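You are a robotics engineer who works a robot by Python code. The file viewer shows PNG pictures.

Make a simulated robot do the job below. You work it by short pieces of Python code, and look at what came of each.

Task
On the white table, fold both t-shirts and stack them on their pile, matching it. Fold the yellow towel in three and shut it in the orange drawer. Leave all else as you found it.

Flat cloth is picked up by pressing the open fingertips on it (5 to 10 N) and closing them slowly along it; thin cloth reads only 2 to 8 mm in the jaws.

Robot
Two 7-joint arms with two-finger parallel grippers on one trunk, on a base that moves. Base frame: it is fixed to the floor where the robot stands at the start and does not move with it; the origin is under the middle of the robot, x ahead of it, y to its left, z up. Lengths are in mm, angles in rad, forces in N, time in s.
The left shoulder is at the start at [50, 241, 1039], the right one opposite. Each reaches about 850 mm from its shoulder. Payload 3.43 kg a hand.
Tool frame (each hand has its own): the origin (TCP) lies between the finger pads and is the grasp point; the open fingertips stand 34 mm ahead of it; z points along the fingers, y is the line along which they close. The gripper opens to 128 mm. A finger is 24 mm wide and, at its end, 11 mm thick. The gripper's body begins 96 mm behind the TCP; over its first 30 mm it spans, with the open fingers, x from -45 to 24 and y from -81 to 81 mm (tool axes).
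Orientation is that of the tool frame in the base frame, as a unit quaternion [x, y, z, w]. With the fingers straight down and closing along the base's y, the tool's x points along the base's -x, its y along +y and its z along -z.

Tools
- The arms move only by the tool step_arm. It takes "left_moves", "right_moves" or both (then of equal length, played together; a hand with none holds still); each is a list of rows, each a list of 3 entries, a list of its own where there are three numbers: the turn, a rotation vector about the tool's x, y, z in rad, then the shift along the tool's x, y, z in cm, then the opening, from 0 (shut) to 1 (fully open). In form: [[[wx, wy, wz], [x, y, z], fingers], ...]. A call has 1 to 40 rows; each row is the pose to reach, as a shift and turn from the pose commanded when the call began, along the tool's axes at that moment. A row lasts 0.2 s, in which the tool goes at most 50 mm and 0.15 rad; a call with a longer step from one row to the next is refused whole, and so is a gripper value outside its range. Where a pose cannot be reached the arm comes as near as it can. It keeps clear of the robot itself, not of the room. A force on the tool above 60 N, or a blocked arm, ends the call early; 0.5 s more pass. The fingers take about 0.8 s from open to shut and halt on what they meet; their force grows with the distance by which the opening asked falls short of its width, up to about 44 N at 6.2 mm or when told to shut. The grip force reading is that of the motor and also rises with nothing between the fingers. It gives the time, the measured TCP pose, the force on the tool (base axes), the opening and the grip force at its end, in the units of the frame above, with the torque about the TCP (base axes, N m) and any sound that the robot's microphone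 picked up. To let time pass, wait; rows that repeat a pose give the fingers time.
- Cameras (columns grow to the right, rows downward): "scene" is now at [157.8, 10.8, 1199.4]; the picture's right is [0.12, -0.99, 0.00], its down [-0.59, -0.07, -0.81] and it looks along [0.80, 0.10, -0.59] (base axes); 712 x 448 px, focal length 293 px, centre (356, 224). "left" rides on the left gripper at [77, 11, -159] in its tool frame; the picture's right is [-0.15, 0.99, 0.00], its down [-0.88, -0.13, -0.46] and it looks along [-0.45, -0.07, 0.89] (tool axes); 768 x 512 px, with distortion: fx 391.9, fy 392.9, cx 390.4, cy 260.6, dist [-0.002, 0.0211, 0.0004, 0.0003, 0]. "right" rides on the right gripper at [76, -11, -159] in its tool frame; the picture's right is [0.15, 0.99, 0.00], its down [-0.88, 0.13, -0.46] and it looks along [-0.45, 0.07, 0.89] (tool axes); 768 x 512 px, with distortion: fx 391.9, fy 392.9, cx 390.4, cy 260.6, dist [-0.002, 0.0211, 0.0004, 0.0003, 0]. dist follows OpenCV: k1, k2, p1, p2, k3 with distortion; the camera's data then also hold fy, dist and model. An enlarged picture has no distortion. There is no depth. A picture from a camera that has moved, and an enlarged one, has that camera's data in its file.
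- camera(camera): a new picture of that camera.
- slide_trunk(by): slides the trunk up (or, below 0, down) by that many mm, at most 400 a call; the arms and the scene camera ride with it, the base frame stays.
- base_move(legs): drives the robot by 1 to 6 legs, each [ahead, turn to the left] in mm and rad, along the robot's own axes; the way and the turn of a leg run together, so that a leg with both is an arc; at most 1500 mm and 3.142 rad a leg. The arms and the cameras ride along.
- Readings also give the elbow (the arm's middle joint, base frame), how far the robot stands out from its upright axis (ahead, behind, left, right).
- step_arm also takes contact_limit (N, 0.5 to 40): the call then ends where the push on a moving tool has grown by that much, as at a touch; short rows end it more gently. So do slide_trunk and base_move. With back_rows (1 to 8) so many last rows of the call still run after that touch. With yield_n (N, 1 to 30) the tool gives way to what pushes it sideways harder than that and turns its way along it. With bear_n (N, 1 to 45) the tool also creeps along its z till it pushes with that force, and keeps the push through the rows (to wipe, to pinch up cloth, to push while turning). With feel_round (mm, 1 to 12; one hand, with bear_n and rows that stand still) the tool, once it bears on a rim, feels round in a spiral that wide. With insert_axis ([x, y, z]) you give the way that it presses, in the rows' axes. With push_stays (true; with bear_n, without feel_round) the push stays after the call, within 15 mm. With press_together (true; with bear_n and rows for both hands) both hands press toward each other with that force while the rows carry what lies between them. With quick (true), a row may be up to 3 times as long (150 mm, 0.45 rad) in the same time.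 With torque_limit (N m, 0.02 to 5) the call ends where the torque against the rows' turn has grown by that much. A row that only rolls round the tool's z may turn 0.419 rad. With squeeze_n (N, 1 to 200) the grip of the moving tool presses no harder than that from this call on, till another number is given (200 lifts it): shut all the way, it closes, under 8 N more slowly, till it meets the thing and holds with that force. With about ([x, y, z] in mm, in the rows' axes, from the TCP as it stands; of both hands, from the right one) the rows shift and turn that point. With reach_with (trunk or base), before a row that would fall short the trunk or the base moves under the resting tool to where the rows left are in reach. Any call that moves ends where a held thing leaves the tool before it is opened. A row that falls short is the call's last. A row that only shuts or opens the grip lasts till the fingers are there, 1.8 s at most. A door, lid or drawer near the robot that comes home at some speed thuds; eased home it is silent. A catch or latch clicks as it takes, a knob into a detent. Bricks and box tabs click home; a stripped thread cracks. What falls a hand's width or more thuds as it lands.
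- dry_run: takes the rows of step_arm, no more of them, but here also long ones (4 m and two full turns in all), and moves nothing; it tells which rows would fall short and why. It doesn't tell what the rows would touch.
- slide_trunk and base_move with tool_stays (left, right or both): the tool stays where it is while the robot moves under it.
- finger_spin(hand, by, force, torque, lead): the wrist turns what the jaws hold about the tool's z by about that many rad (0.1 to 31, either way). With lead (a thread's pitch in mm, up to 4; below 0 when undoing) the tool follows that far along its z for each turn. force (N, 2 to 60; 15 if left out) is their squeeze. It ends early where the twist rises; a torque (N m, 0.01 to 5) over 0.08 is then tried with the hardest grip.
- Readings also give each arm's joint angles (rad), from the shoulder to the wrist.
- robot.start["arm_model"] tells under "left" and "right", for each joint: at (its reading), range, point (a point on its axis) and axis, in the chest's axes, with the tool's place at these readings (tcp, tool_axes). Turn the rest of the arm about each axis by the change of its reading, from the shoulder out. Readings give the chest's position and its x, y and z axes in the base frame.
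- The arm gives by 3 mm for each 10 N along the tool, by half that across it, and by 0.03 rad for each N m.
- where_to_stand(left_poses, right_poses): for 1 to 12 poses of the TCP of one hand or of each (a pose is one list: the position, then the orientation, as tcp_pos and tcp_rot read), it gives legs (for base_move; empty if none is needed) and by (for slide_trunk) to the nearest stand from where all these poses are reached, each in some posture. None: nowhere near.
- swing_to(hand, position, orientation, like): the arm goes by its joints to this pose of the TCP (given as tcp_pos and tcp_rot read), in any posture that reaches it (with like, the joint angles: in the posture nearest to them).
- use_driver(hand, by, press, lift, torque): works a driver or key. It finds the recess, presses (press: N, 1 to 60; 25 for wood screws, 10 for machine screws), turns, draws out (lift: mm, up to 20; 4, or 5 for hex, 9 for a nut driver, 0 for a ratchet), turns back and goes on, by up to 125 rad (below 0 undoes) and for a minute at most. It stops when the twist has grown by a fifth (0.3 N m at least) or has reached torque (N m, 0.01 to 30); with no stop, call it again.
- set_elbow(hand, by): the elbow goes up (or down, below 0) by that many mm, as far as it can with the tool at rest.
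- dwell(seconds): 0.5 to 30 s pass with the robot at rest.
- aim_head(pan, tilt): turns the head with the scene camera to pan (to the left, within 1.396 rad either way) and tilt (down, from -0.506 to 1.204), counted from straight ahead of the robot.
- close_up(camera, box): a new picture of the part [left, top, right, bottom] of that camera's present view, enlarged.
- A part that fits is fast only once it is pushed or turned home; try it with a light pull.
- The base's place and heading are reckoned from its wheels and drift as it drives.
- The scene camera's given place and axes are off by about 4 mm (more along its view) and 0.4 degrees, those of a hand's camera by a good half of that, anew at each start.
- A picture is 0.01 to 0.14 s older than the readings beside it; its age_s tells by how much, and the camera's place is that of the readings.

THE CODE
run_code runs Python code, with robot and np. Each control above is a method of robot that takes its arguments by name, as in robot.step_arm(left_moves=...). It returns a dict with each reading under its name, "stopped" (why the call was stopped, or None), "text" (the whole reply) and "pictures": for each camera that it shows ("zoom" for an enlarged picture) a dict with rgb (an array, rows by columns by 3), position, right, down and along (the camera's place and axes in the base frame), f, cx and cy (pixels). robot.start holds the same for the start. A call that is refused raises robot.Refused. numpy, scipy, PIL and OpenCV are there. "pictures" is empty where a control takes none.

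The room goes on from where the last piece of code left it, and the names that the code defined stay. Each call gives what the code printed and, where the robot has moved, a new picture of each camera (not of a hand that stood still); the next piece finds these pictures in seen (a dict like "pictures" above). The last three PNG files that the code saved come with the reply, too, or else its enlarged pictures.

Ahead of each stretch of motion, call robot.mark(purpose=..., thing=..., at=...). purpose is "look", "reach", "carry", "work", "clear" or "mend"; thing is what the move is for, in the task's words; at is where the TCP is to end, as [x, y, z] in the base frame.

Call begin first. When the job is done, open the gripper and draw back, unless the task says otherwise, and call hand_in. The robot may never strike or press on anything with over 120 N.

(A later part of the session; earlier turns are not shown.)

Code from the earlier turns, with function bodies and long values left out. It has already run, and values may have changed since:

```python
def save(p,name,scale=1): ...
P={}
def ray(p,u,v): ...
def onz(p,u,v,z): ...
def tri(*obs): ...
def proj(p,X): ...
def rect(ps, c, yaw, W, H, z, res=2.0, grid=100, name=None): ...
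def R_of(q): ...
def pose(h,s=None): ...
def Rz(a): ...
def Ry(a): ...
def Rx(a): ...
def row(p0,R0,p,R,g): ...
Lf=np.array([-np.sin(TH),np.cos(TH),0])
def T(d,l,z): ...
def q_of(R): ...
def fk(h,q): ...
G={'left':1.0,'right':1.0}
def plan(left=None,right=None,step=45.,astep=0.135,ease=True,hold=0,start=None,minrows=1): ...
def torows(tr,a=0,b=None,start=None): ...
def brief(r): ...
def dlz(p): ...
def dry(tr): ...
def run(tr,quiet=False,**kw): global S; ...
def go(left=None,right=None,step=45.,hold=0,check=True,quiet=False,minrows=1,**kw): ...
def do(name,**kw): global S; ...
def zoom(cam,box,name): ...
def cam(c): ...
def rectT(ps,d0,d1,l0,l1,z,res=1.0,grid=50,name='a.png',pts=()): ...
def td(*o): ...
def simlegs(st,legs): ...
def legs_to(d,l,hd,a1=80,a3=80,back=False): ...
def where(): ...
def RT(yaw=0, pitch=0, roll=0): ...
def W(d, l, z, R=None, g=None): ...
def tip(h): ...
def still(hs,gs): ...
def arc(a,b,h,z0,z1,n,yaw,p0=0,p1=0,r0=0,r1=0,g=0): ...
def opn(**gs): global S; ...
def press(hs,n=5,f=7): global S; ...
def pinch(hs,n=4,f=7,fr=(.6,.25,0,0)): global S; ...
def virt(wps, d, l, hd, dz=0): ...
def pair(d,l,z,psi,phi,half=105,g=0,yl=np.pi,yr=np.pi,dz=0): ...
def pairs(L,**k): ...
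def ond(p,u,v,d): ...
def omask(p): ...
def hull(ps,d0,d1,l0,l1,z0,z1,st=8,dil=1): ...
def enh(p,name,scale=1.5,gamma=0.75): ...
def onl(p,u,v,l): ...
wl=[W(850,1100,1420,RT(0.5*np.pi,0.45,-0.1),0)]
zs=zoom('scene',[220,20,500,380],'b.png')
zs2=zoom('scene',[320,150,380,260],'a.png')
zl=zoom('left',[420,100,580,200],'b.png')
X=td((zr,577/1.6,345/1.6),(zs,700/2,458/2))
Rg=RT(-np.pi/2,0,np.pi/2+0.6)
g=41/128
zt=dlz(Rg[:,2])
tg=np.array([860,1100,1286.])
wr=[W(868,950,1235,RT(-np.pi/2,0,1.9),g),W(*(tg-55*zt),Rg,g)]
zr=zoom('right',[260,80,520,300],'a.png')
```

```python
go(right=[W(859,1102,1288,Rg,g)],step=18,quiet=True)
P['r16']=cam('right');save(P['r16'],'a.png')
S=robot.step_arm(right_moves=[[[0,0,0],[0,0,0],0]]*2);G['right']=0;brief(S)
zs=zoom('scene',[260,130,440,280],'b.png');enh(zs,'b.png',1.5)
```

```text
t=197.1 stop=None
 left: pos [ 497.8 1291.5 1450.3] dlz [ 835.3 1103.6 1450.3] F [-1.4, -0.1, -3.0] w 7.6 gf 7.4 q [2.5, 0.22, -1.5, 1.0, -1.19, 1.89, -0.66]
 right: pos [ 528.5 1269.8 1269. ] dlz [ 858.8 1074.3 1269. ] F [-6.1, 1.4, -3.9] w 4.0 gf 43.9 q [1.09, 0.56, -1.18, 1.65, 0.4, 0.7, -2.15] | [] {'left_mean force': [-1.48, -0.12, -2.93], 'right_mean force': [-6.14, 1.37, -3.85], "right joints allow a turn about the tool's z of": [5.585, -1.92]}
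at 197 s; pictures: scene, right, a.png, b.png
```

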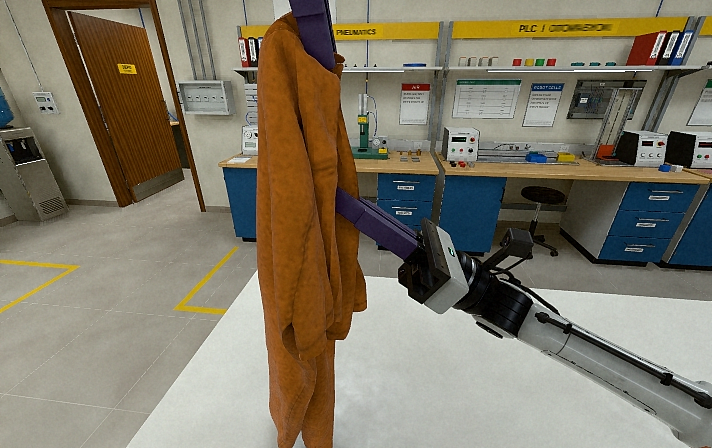

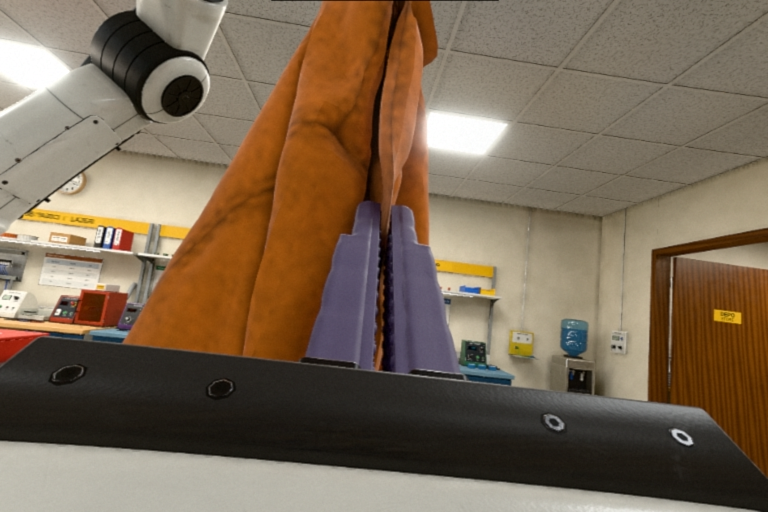

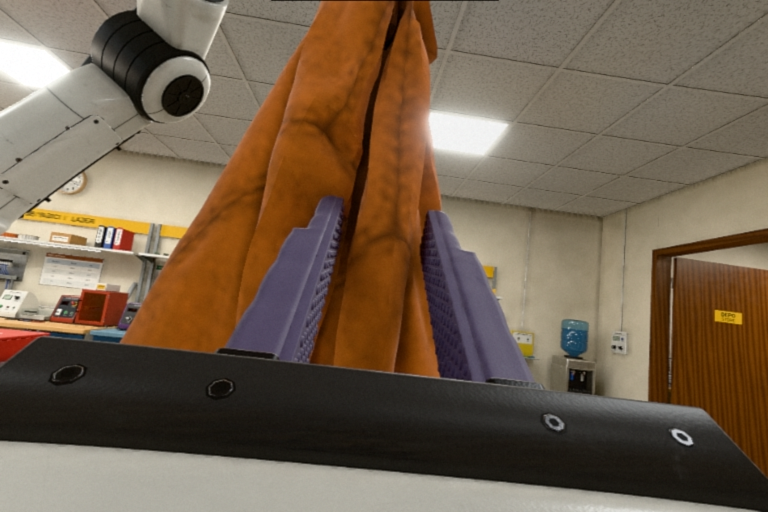

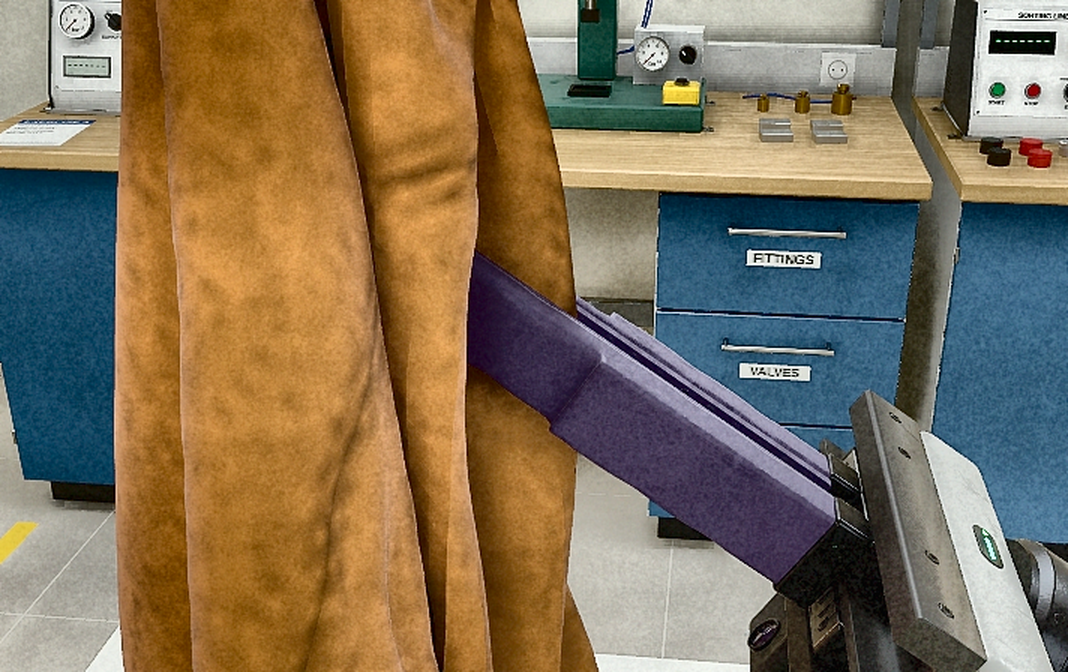

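```python
wl=[W(850,1150,1410,RT(0.55*np.pi,0.45,-0.25),0),W(850,1185,1375,RT(0.6*np.pi,0.45,-0.4),0)]
wr=[W(859,1075,1320,RT(-np.pi/2,0,1.85),0),W(859,1055,1365,RT(-np.pi/2,0,1.45),0)]
wl2=[W(820,1260,1390,RT(0.65*np.pi,0.45,-0.5),.45),W(760,1350,1250,RT(0.7*np.pi,0.45,-0.7),.45),W(780,1350,1080,RT(0.7*np.pi,0.3,-0.9),.45)]
wr2=[W(860,1040,1440,RT(-0.65*np.pi,0.3,1.1),0),W(865,1020,1540,RT(-1.1*np.pi,0.8,0.6),0),W(870,1010,1620,RT(-1.5*np.pi,1.2,0.3),0)]
t=dry(plan(left=wl+wl2,right=wr+wr2));print(t)
```

```text
every row is in reach
at 198 s; pictures: scene
```

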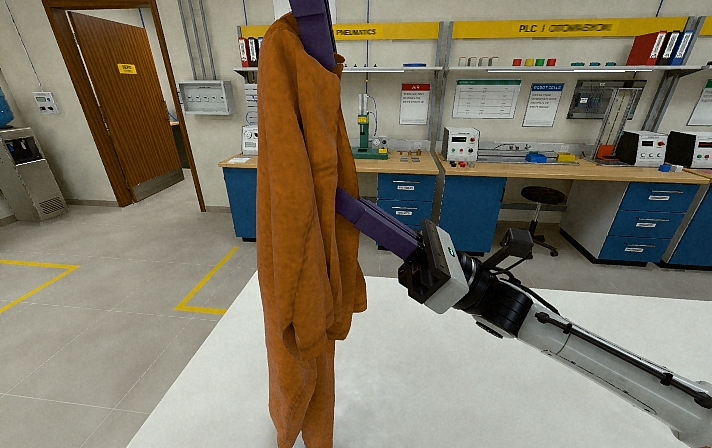

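```python
wl2=[W(820,1260,1390,RT(0.6*np.pi,0.45,-0.5),.45),W(790,1320,1250,RT(0.55*np.pi,0.35,-0.9),.45),W(820,1280,1080,RT(0.5*np.pi,0.25,-1.3),.45)]
t=dry(plan(left=wl+wl2,right=wr+wr2));print(t)
if 'every' in t:
    robot.mark(purpose='work',thing='orange t-shirt',at=wr2[-1][0].tolist())
    go(left=wl,right=wr,step=35,quiet=True)
    opn(left=.45)
    go(left=wl2,right=wr2,step=40,hold=4)
    do('aim_head',pan=0.0,tilt=0.6)
```

```text
every row is in reach
t=206.8 stop=None
 left: pos [ 416.6 1485.2 1089.1] dlz [ 810.8 1312.2 1089.1] F [-2.0, -0.2, 3.1] w 57.3 gf 0.0 q [1.65, 1.49, -1.88, 1.72, -0.21, 1.07, -1.76]
 right: pos [ 526.9 1198.7 1631.7] dlz [ 837.6 1006.4 1631.7] F [-0.2, 2.3, -3.9] w 3.8 gf 44.4 q [2.88, 0.11, -1.78, 0.97, -1.32, 1.39, 2.69] | [] {'left_mean force': [-1.8, 0.09, 2.79], 'right_mean force': [-0.01, 2.12, -3.83], "left joints allow a turn about the tool's z of": [1.222, -4.712], "right joints allow a turn about the tool's z of": [0.349, -5.585]}
t=208.0 stop=None
 left: pos [ 416.5 1485.3 1089.3] dlz [ 810.8 1312.4 1089.3] F [-1.9, -0.2, 3.1] w 57.3 gf 0.1 q [1.65, 1.49, -1.88, 1.72, -0.21, 1.07, -1.76]
 right: pos [ 527.  1198.6 1631.8] dlz [ 837.7 1006.3 1631.8] F [-0.2, 2.3, -4.0] w 3.8 gf 43.9 q [2.88, 0.11, -1.78, 0.97, -1.32, 1.39, 2.69] | [] {}
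 base [83.7, 1090.0, 0.298] chest [82.5, 1087.9, 1223.0] out [490.0, 280.0, 600.0, 320.0] head [0.0, 0.6]
at 208 s; pictures: scene, right, left
```

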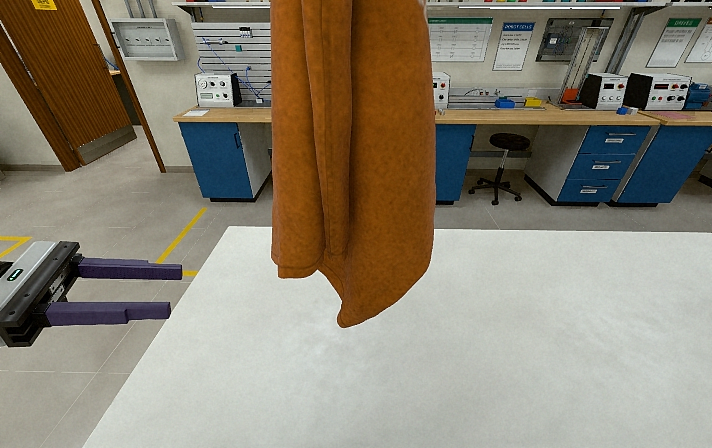

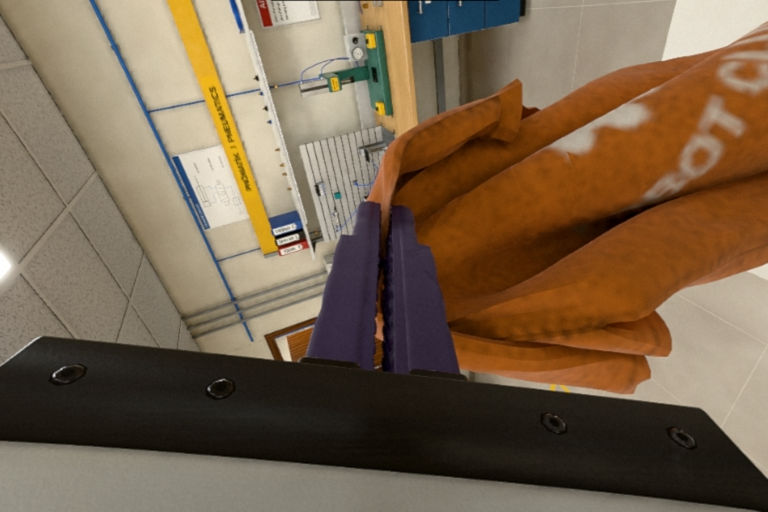

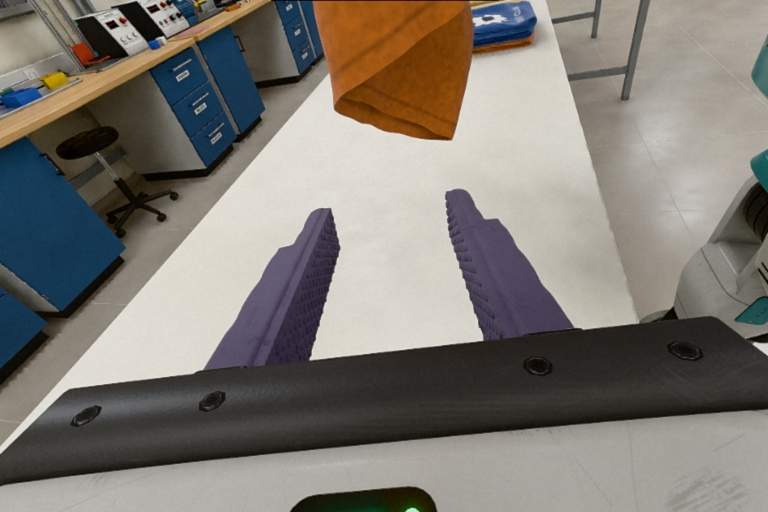

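```python
P['s17']=cam('scene');P['l17']=cam('left');P['r17']=cam('right')
zs=zoom('scene',[240,150,460,340],'a.png');enh(zs,'a.png',2)
zl=zoom('left',[290,0,500,150],'b.png');enh(zl,'b.png',1.6)
zs2=zoom('scene',[220,0,480,200],'c.png');enh(zs2,'c.png',2)
print(td((P['s17'],342,327),(P['l17'],452,139)),ond(P['s17'],280,277,880))
```

```text
[ 814.  1051.7 1010.2] [0.3, 0.3]
[ 491.7 1235.7 1010.2] [ 880.  1154.8 1047.4]
at 208 s; pictures: a.png, b.png, c.png
```

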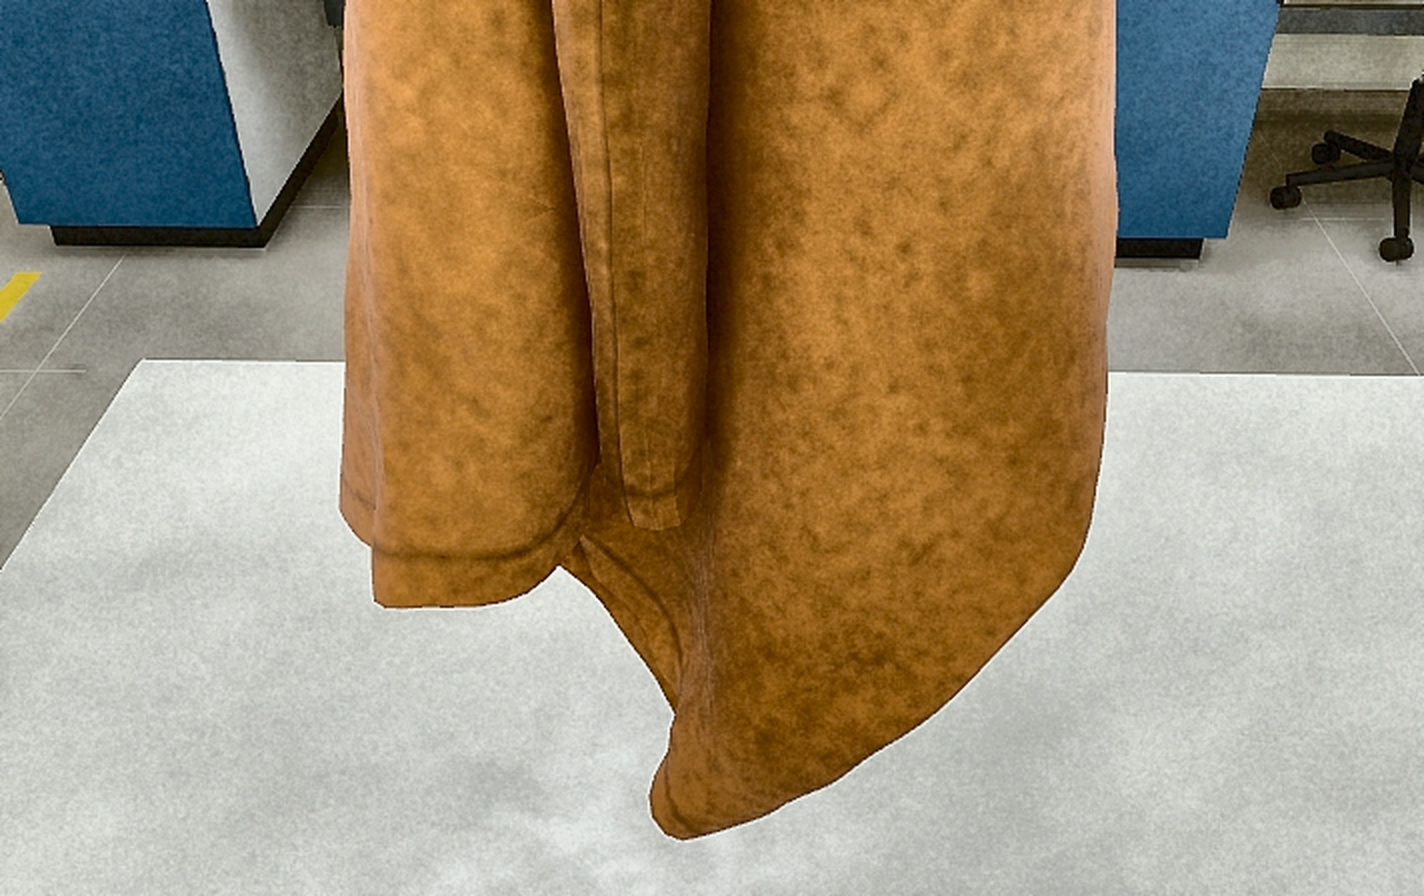

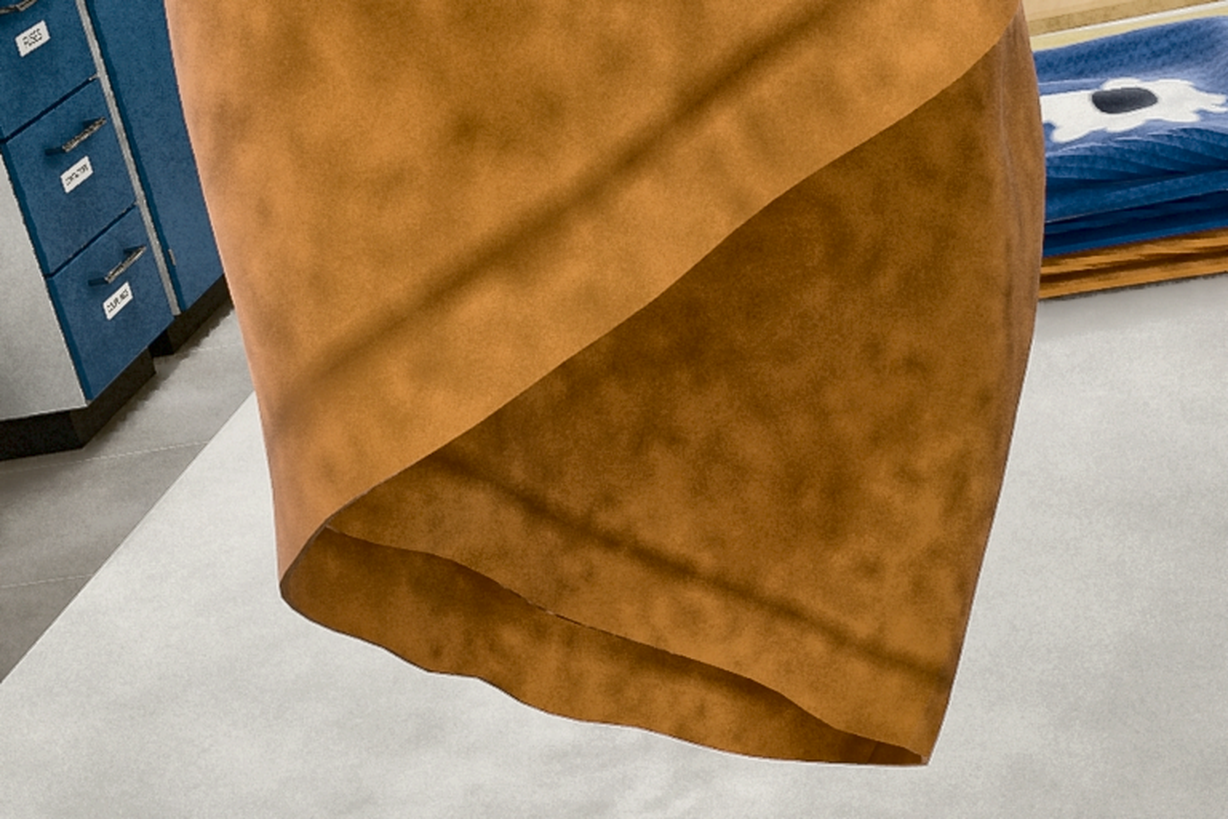

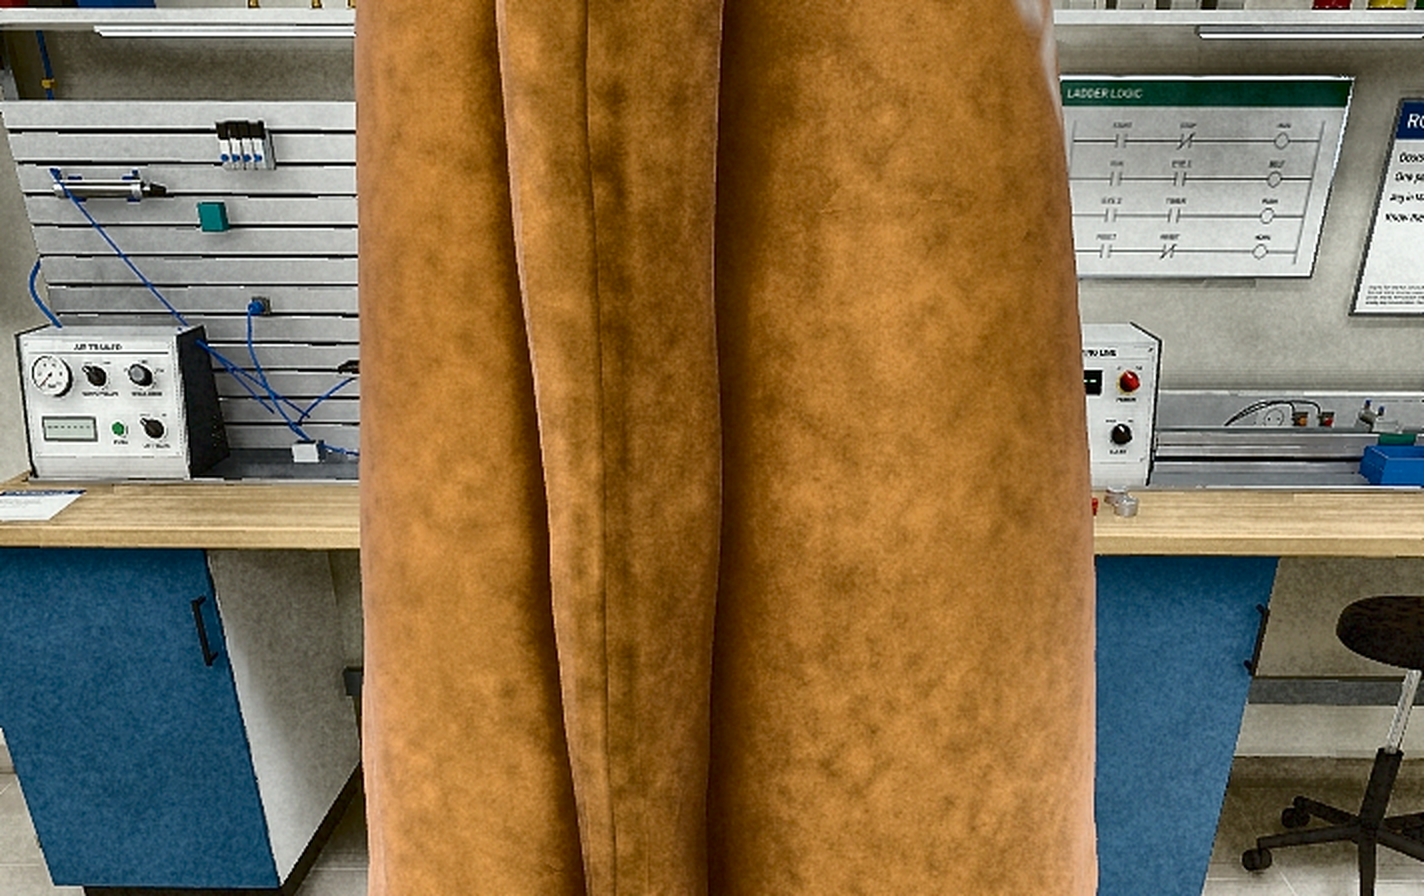

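```python
def RA(az,yaw,pitch,roll=0): return Rz(az)@RT(yaw,pitch,roll)
print([ond(zs,640/2,528/2,d) for d in (760,790,820,850)])
wr=[W(990,990,1560,RA(-0.15,-1.5*np.pi,1.2,0.25),0),W(1090,970,1500,RA(-0.3,-1.5*np.pi,1.2,0.2),0)]
wl=[W(830,1230,1060,RA(-1.0,np.pi,1.3),.36),W(880,1100,1030,RA(-0.5,np.pi,1.45),.36)]
t=dry(plan(left=wl,right=wr));print(t)
if 'every' in t:
    robot.mark(purpose='reach',thing='orange t-shirt',at=wl[-1][0].tolist())
    go(left=wl,right=wr,step=28,hold=5)
    P['s18']=cam('scene');P['l18']=cam('left')
    zs=zoom('scene',[270,130,450,290],'a.png');enh(zs,'a.png',2)
    zl=zoom('left',[230,0,560,300],'b.png');enh(zl,'b.png',1.6)
```

```text
[array([ 760. , 1050.9, 1188.5]), array([ 790. , 1054.4, 1161.7]), array([ 820. , 1057.8, 1134.9]), array([ 850. , 1061.3, 1108. ])]
every row is in reach
t=213.9 stop=None
 left: pos [ 509.  1307.3 1035.3] dlz [ 850.5 1115.7 1035.3] F [-1.3, -0.1, 1.5] w 47.2 gf 0.0 q [0.15, 0.73, -0.68, 2.34, -0.19, -0.64, -2.31]
 right: pos [ 747.4 1230.2 1511.6] dlz [1058.3  975.7 1511.6] F [-1.0, 1.8, -2.8] w 3.8 gf 43.8 q [2.4, -0.2, -1.99, 0.45, -1.61, 1.25, 2.63] | [] {'left_mean force': [-2.02, -0.54, 2.09], 'right_mean force': [-1.35, 1.95, -2.73], "left joints allow a turn about the tool's z of": [2.094, -2.443], "right joints allow a turn about the tool's z of": [0.349, -5.585]}
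at 215 s; pictures: scene, right, left, a.png, b.png
```

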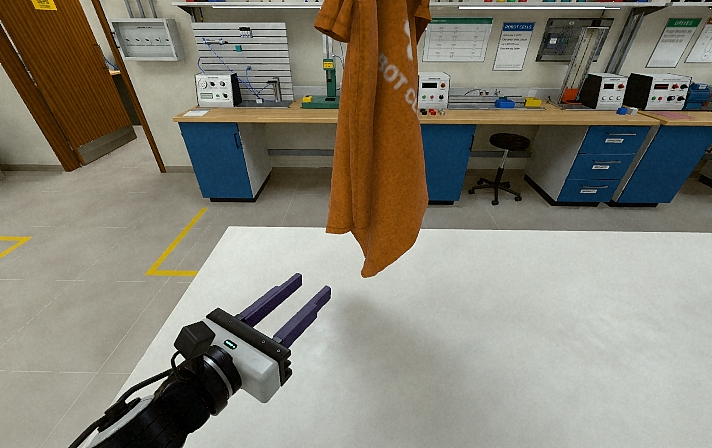

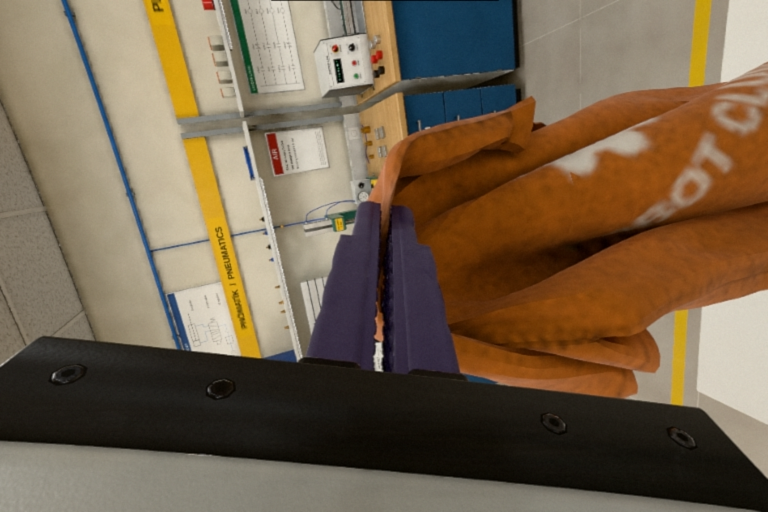

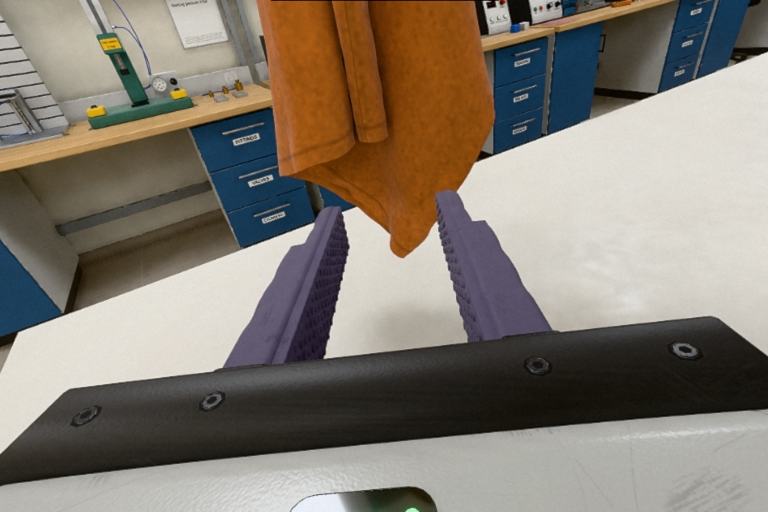

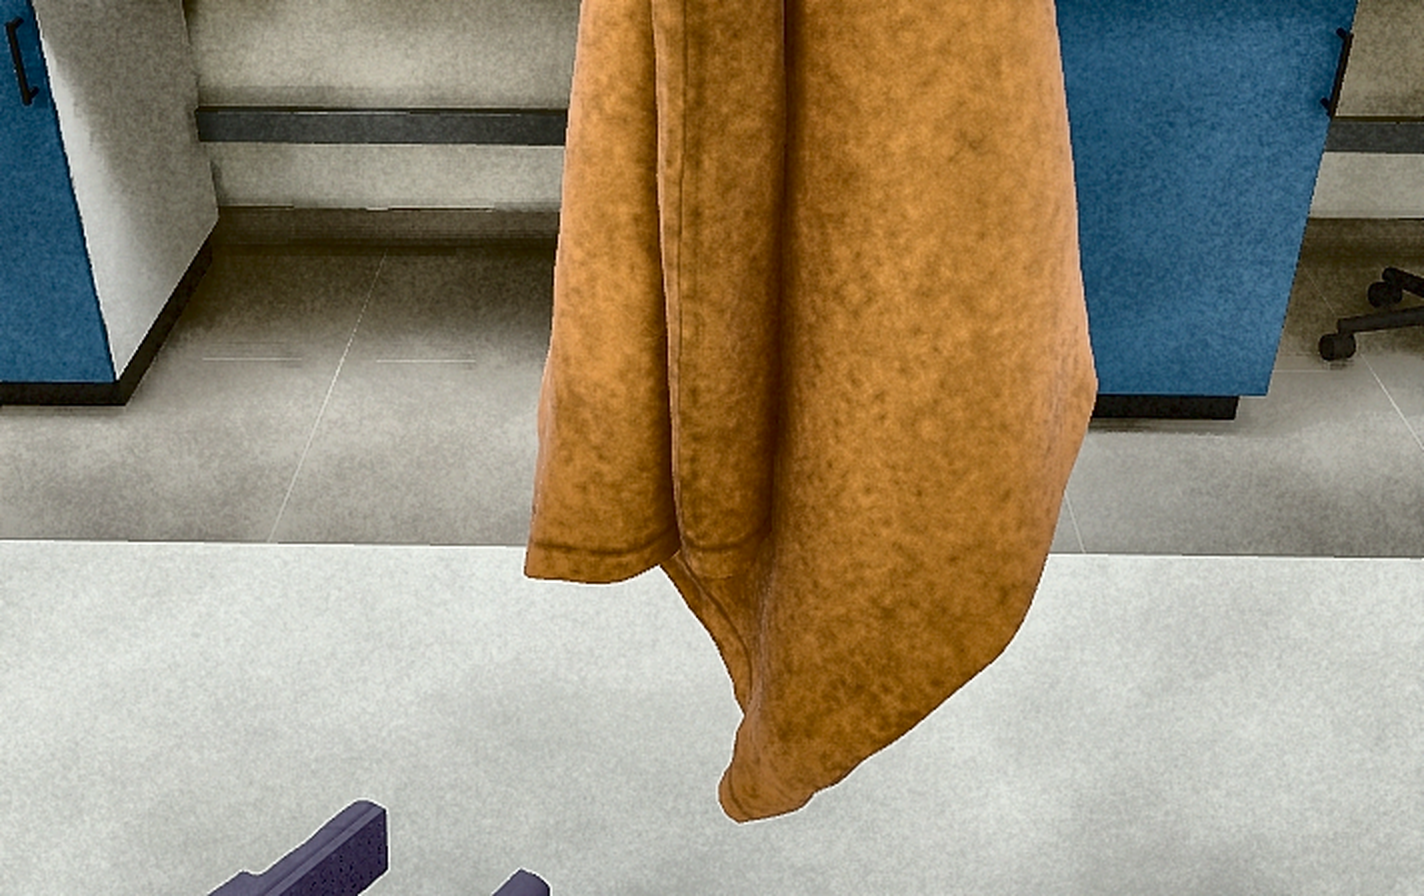

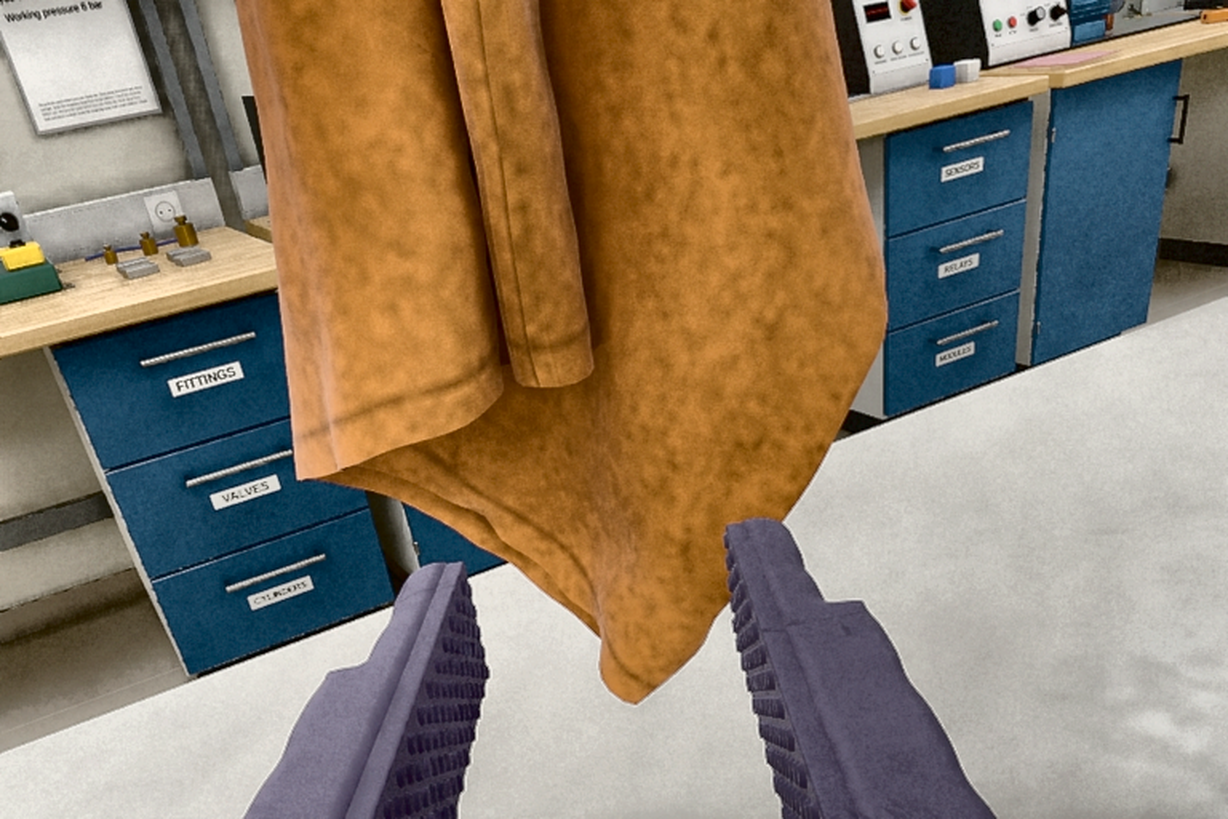

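```python
X=td((zl,527/1.6,386/1.6),(zs,690/2,572/2))
td((zl,298/1.6,478/1.6),(zs,526/2,576/2)); td((zl,636/1.6,703/1.6),(zs,740/2,821/2))
dd=dlz(X)[0]
print([ond(zl,u/1.6,v/1.6,dd) for u,v in ((508,350),(550,350),(592,345),(500,370),(470,100),(555,100))])
print([ond(zs,u/2,v/2,dd) for u,v in ((678,540),(720,545),(770,520))])
print(tip('right'),np.linalg.norm(tip('right')-dlz(X)))
```

```text
[1040.6 1035.6 1024.3] [1.8, 1.8]
[1070.5 1106.1 1004.5] [7.7, 7.7]
[1046.7 1013.   885.8] [1.0, 1.0]
[array([1040.6, 1041.3, 1038.7]), array([1040.6, 1026.6, 1034.8]), array([1040.6, 1011.1, 1032.3]), array([1040.6, 1045.3, 1033.3]), array([1040.6, 1038.2, 1108.8]), array([1040.6, 1011.3, 1104.3])]
[array([1040.6, 1039. , 1037.2]), array([1040.6, 1023.4, 1035.1]), array([1040.6, 1005.1, 1046.6])]
[1089.2  968.6 1499.5] 482.35830536987163
at 215 s; pictures: none, as the robot has not moved
```

```python
Rg=RA(-0.55,np.pi,1.5);g=40/128;zt=dlz(Rg[:,2]);c0=np.array([1040,1029,1043.])
wl=[W(*(c0-18*zt),Rg,g)]
print(dry(plan(left=wl+[W(*(c0+30*zt),Rg,g)])))
go(left=wl,step=32)
p=cam('left');zl=zoom('left',[260,80,520,300],'a.png');enh(zl,'a.png',1.4)
zs=zoom('scene',[300,180,420,290],'b.png');enh(zs,'b.png',1.5)
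```

```text
every row is in reach
t=217.0 stop=None
 left: pos [ 665.4 1290.2 1046.8] dlz [ 996.  1056.1 1046.8] F [-3.4, -0.9, 1.8] w 39.9 gf 0.1 q [0.61, 0.47, -0.84, 1.79, -0.02, -0.46, -2.39]
 right: pos [ 747.3 1230.2 1511.7] dlz [1058.2  975.8 1511.7] F [-0.8, 1.9, -2.9] w 3.8 gf 43.6 q [2.4, -0.2, -1.99, 0.45, -1.61, 1.25, 2.63] | [] {"left joints allow a turn about the tool's z of": [2.443, -2.094]}
at 217 s; pictures: scene, left, a.png, b.png
```

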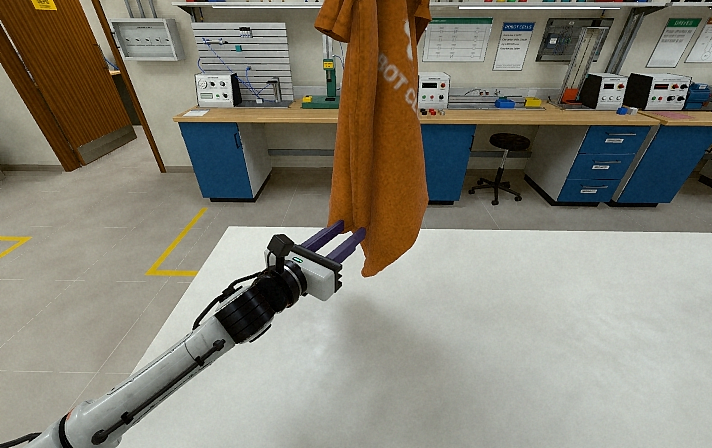

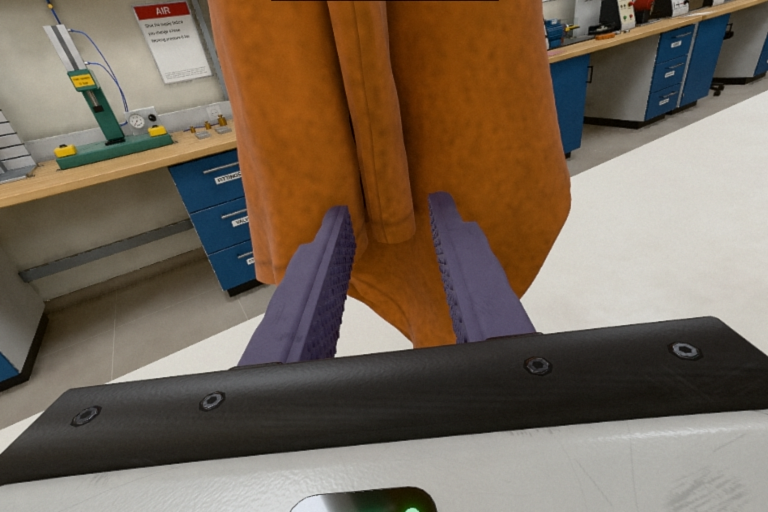

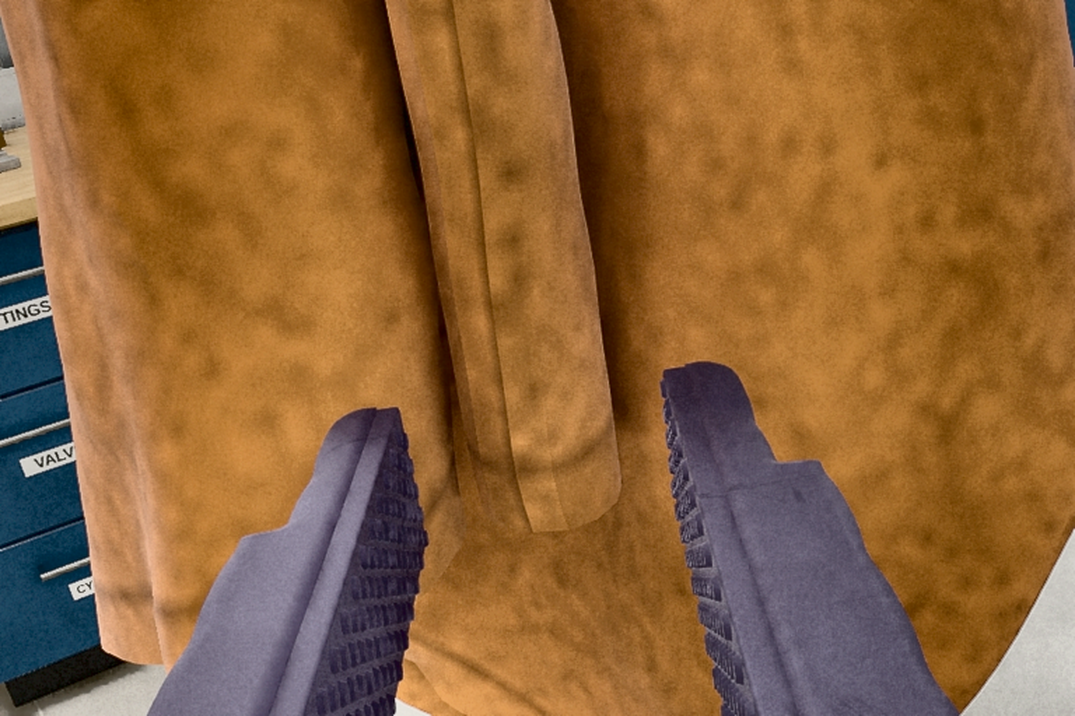

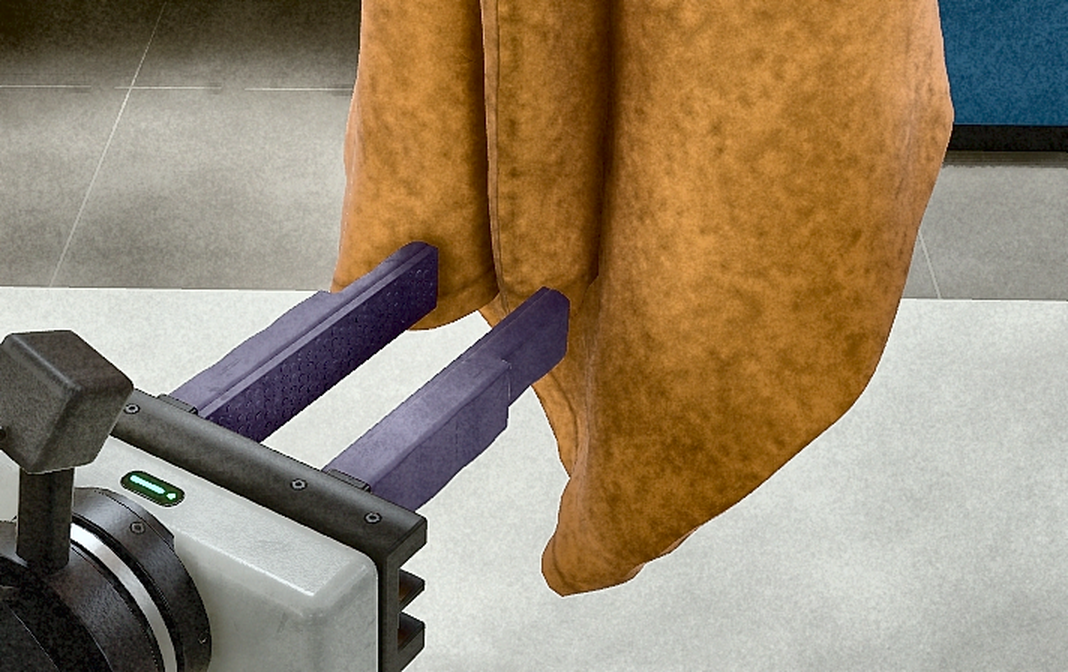

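```python
go(left=[W(*(c0+27*zt),Rg,g)],step=16,quiet=True)
save(cam('left'),'a.png')
S=robot.step_arm(left_moves=[[[0,0,0],[0,0,0],0]]*2);G['left']=0;brief(S)
zs=zoom('scene',[300,180,420,290],'b.png');enh(zs,'b.png',1.5);print(tip('left'),tip('right'),np.linalg.norm(tip('left')-tip('right')))
```

```text
t=224.1 stop=None
 left: pos [ 708.2 1278.7 1043.6] dlz [1034.  1033.2 1043.6] F [-2.9, -0.4, 0.2] w 3.1 gf 13.7 q [0.71, 0.37, -0.88, 1.61, -0.01, -0.42, -2.39]
 right: pos [ 747.4 1230.1 1511.7] dlz [1058.2  975.6 1511.7] F [-0.8, 2.1, -2.7] w 3.8 gf 43.6 q [2.4, -0.2, -1.99, 0.45, -1.61, 1.25, 2.63] | [] {'left_mean force': [-2.39, -0.32, -0.05], 'right_mean force': [-0.74, 2.11, -2.74], "left joints allow a turn about the tool's z of": [2.618, -2.443]}
[1063.  1015.6 1041. ] [1089.2  968.5 1499.6] 461.7271922229296
at 224 s; pictures: scene, left, a.png, b.png
```

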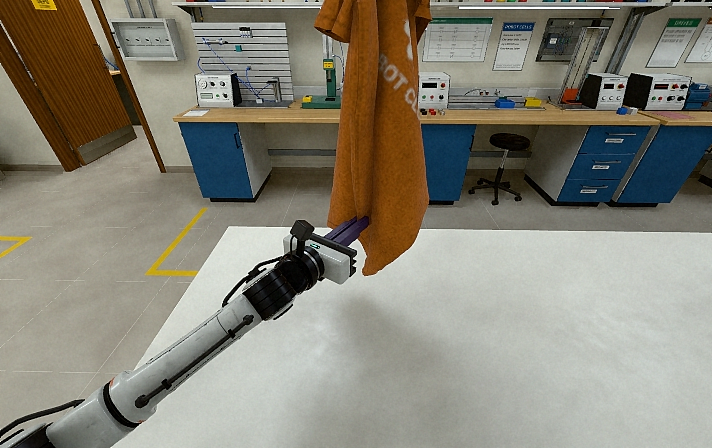

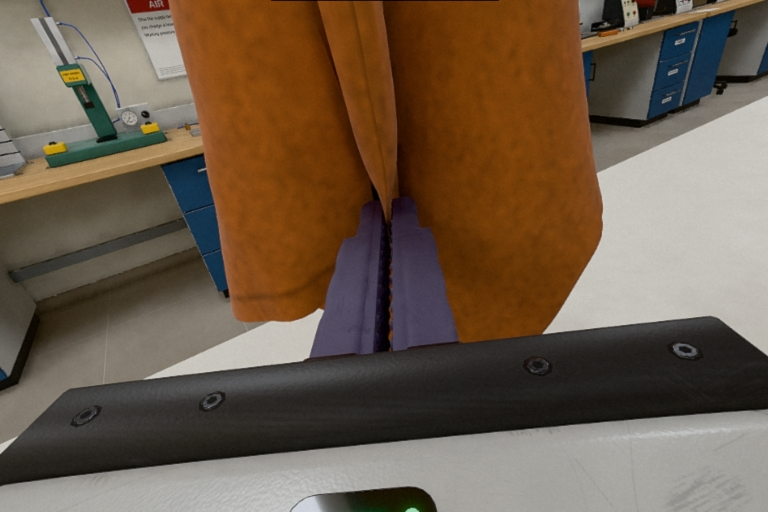

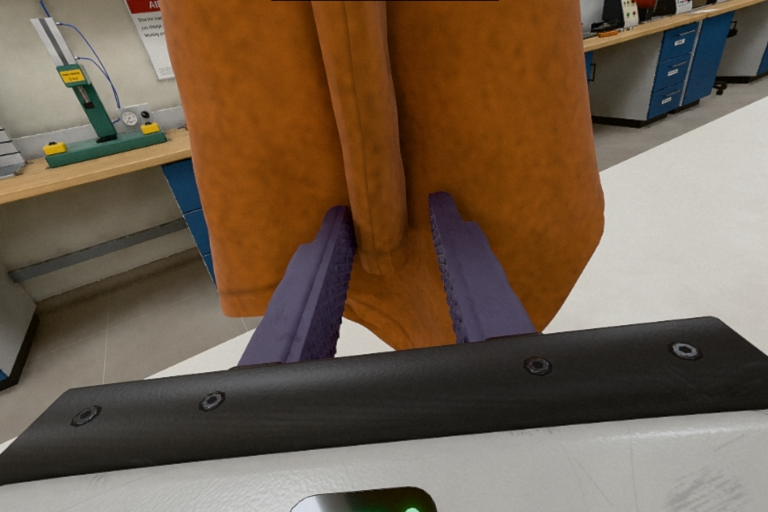

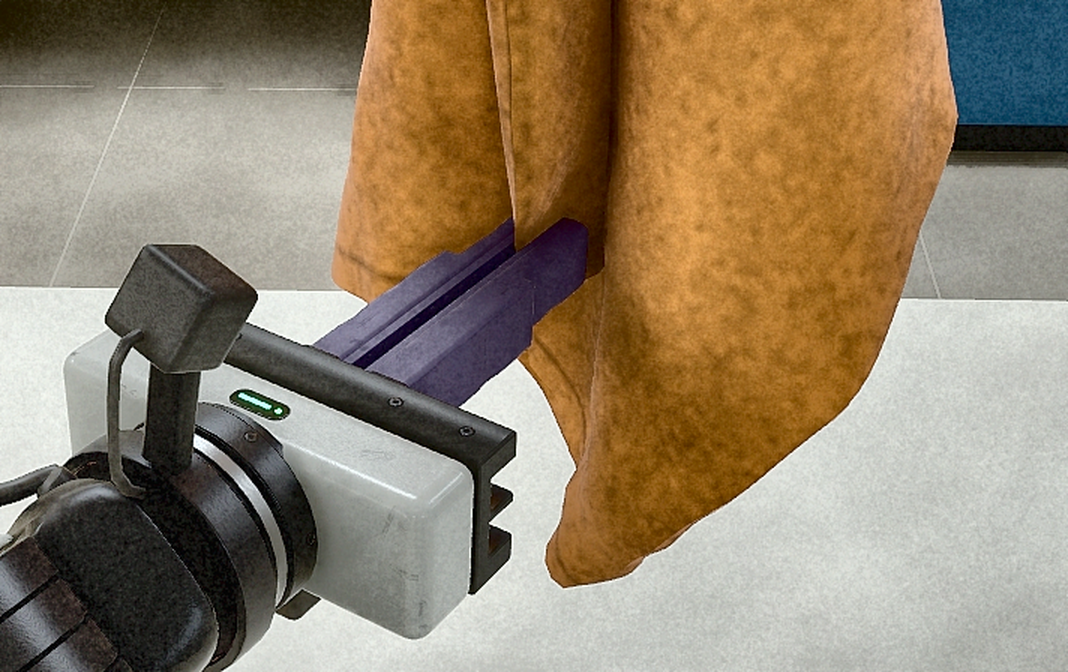

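```python
wl=[W(1040,1120,1100,RA(-0.35,0.85*np.pi,1.35),0),W(1030,1220,1220,RA(-0.15,0.65*np.pi,1.1),0),W(1030,1257,1350,RA(0,0.5*np.pi,0.9),0)]
wr=[W(1070,900,1470,RA(-0.2,-1.5*np.pi,1.1,0.25),0),W(1045,830,1410,RA(-0.1,-1.5*np.pi,1.0,0.3),0),W(1035,792,1350,RA(0,-1.5*np.pi,0.9,0.3),0)]
ll=[W(1150,1257,1300,RT(0.5*np.pi,1.1),0),W(900,1257,1050,RT(0.5*np.pi,0.7),0),W(690,1257,825,RT(0.5*np.pi,0.2),0)]
lr=[W(1160,792,1300,RT(-1.5*np.pi,1.1,0.3),0),W(915,792,1050,RT(-1.5*np.pi,0.7,0.3),0),W(710,792,825,RT(-1.5*np.pi,0.2,0.3),0)]
print(dry(plan(left=wl+ll,right=wr+lr)))
t=dry(plan(left=wl,right=wr));print(t)
if 'every' in t:
    robot.mark(purpose='work',thing='orange t-shirt',at=wl[-1][0].tolist())
    go(left=wl,right=wr,step=32,hold=3)
```

```text
left hand would fall short: row 12, 13, 14, 15, 16, 17, 18, 19, 20, 21, 22, 23, 24, 25, 26, 27, 28, 29, 30, 31, 32, 33 (row 12: joint 3, 7 at its end (1 is at the shoulder); short by 7.0 mm and 0.017 rad; another posture of the arm reaches the last pose; with reach_with the robot looks for a place from which the rows are in reach)
left hand would fall short: row 10, 11, 12, 13 (row 10: joint 3, 7 at its end (1 is at the shoulder); short by 10.0 mm and 0.035 rad; another posture of the arm reaches the last pose; with reach_with the robot looks for a place from which the rows are in reach)
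at 224 s; pictures: scene
```

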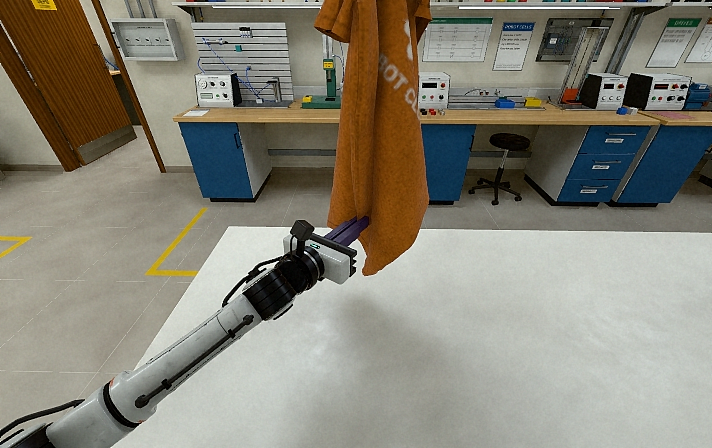

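```python
for az in (-1.0,-1.2,-1.4):
    wl=[W(1030,1080,1060,RA(az,np.pi,1.5),0),W(1020,1170,1150,RT(0.5*np.pi,0.35,-1.0),0),W(1020,1230,1250,RT(0.5*np.pi,0.55,-0.5),0),W(1030,1257,1350,RT(0.5*np.pi,0.9,0),0)]
    wr=[W(1078,940,1485,RA(-0.25,-1.5*np.pi,1.15,0.22),0),W(1060,880,1450,RA(-0.2,-1.5*np.pi,1.1,0.25),0),W(1045,830,1405,RA(-0.1,-1.5*np.pi,1.0,0.3),0),W(1035,792,1350,RA(0,-1.5*np.pi,0.9,0.3),0)]
    t=dry(plan(left=wl,right=wr,step=32));print(az,t)
    if 'every' in t:break
print(dry(plan(left=wl+ll,right=wr+lr)))
```

```text
-1.0 every row is in reach
every row is in reach
at 224 s; pictures: scene
```

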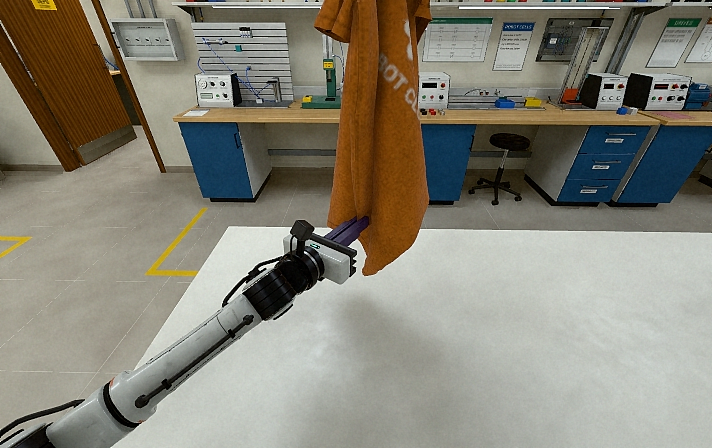

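```python
robot.mark(purpose='work',thing='orange t-shirt',at=wl[-1][0].tolist())
go(left=wl,right=wr,step=32,hold=3)
zs=zoom('scene',[180,0,560,300],'a.png');enh(zs,'a.png',2)
```

```text
t=228.4 stop=None
 left: pos [ 615.9 1486.1 1370.6] dlz [1002.6 1258.  1370.6] F [-2.1, -0.2, -1.3] w 2.9 gf 13.6 q [2.57, 0.59, -2.14, 1.42, -1.38, 1.06, -0.83]
 right: pos [ 752.2 1034.3 1370.5] dlz [1008.7  786.1 1370.5] F [0.0, 2.4, 0.1] w 3.8 gf 43.8 q [2.43, 0.77, -1.92, 1.44, -1.42, 1.08, 2.43] | [] {'left_mean force': [-2.58, -0.34, -1.24], 'right_mean force': [-0.07, 2.57, 0.1], "left joints allow a turn about the tool's z of": [2.094, -3.84], "right joints allow a turn about the tool's z of": [0.524, -5.411]}
at 229 s; pictures: scene, right, left, a.png
```

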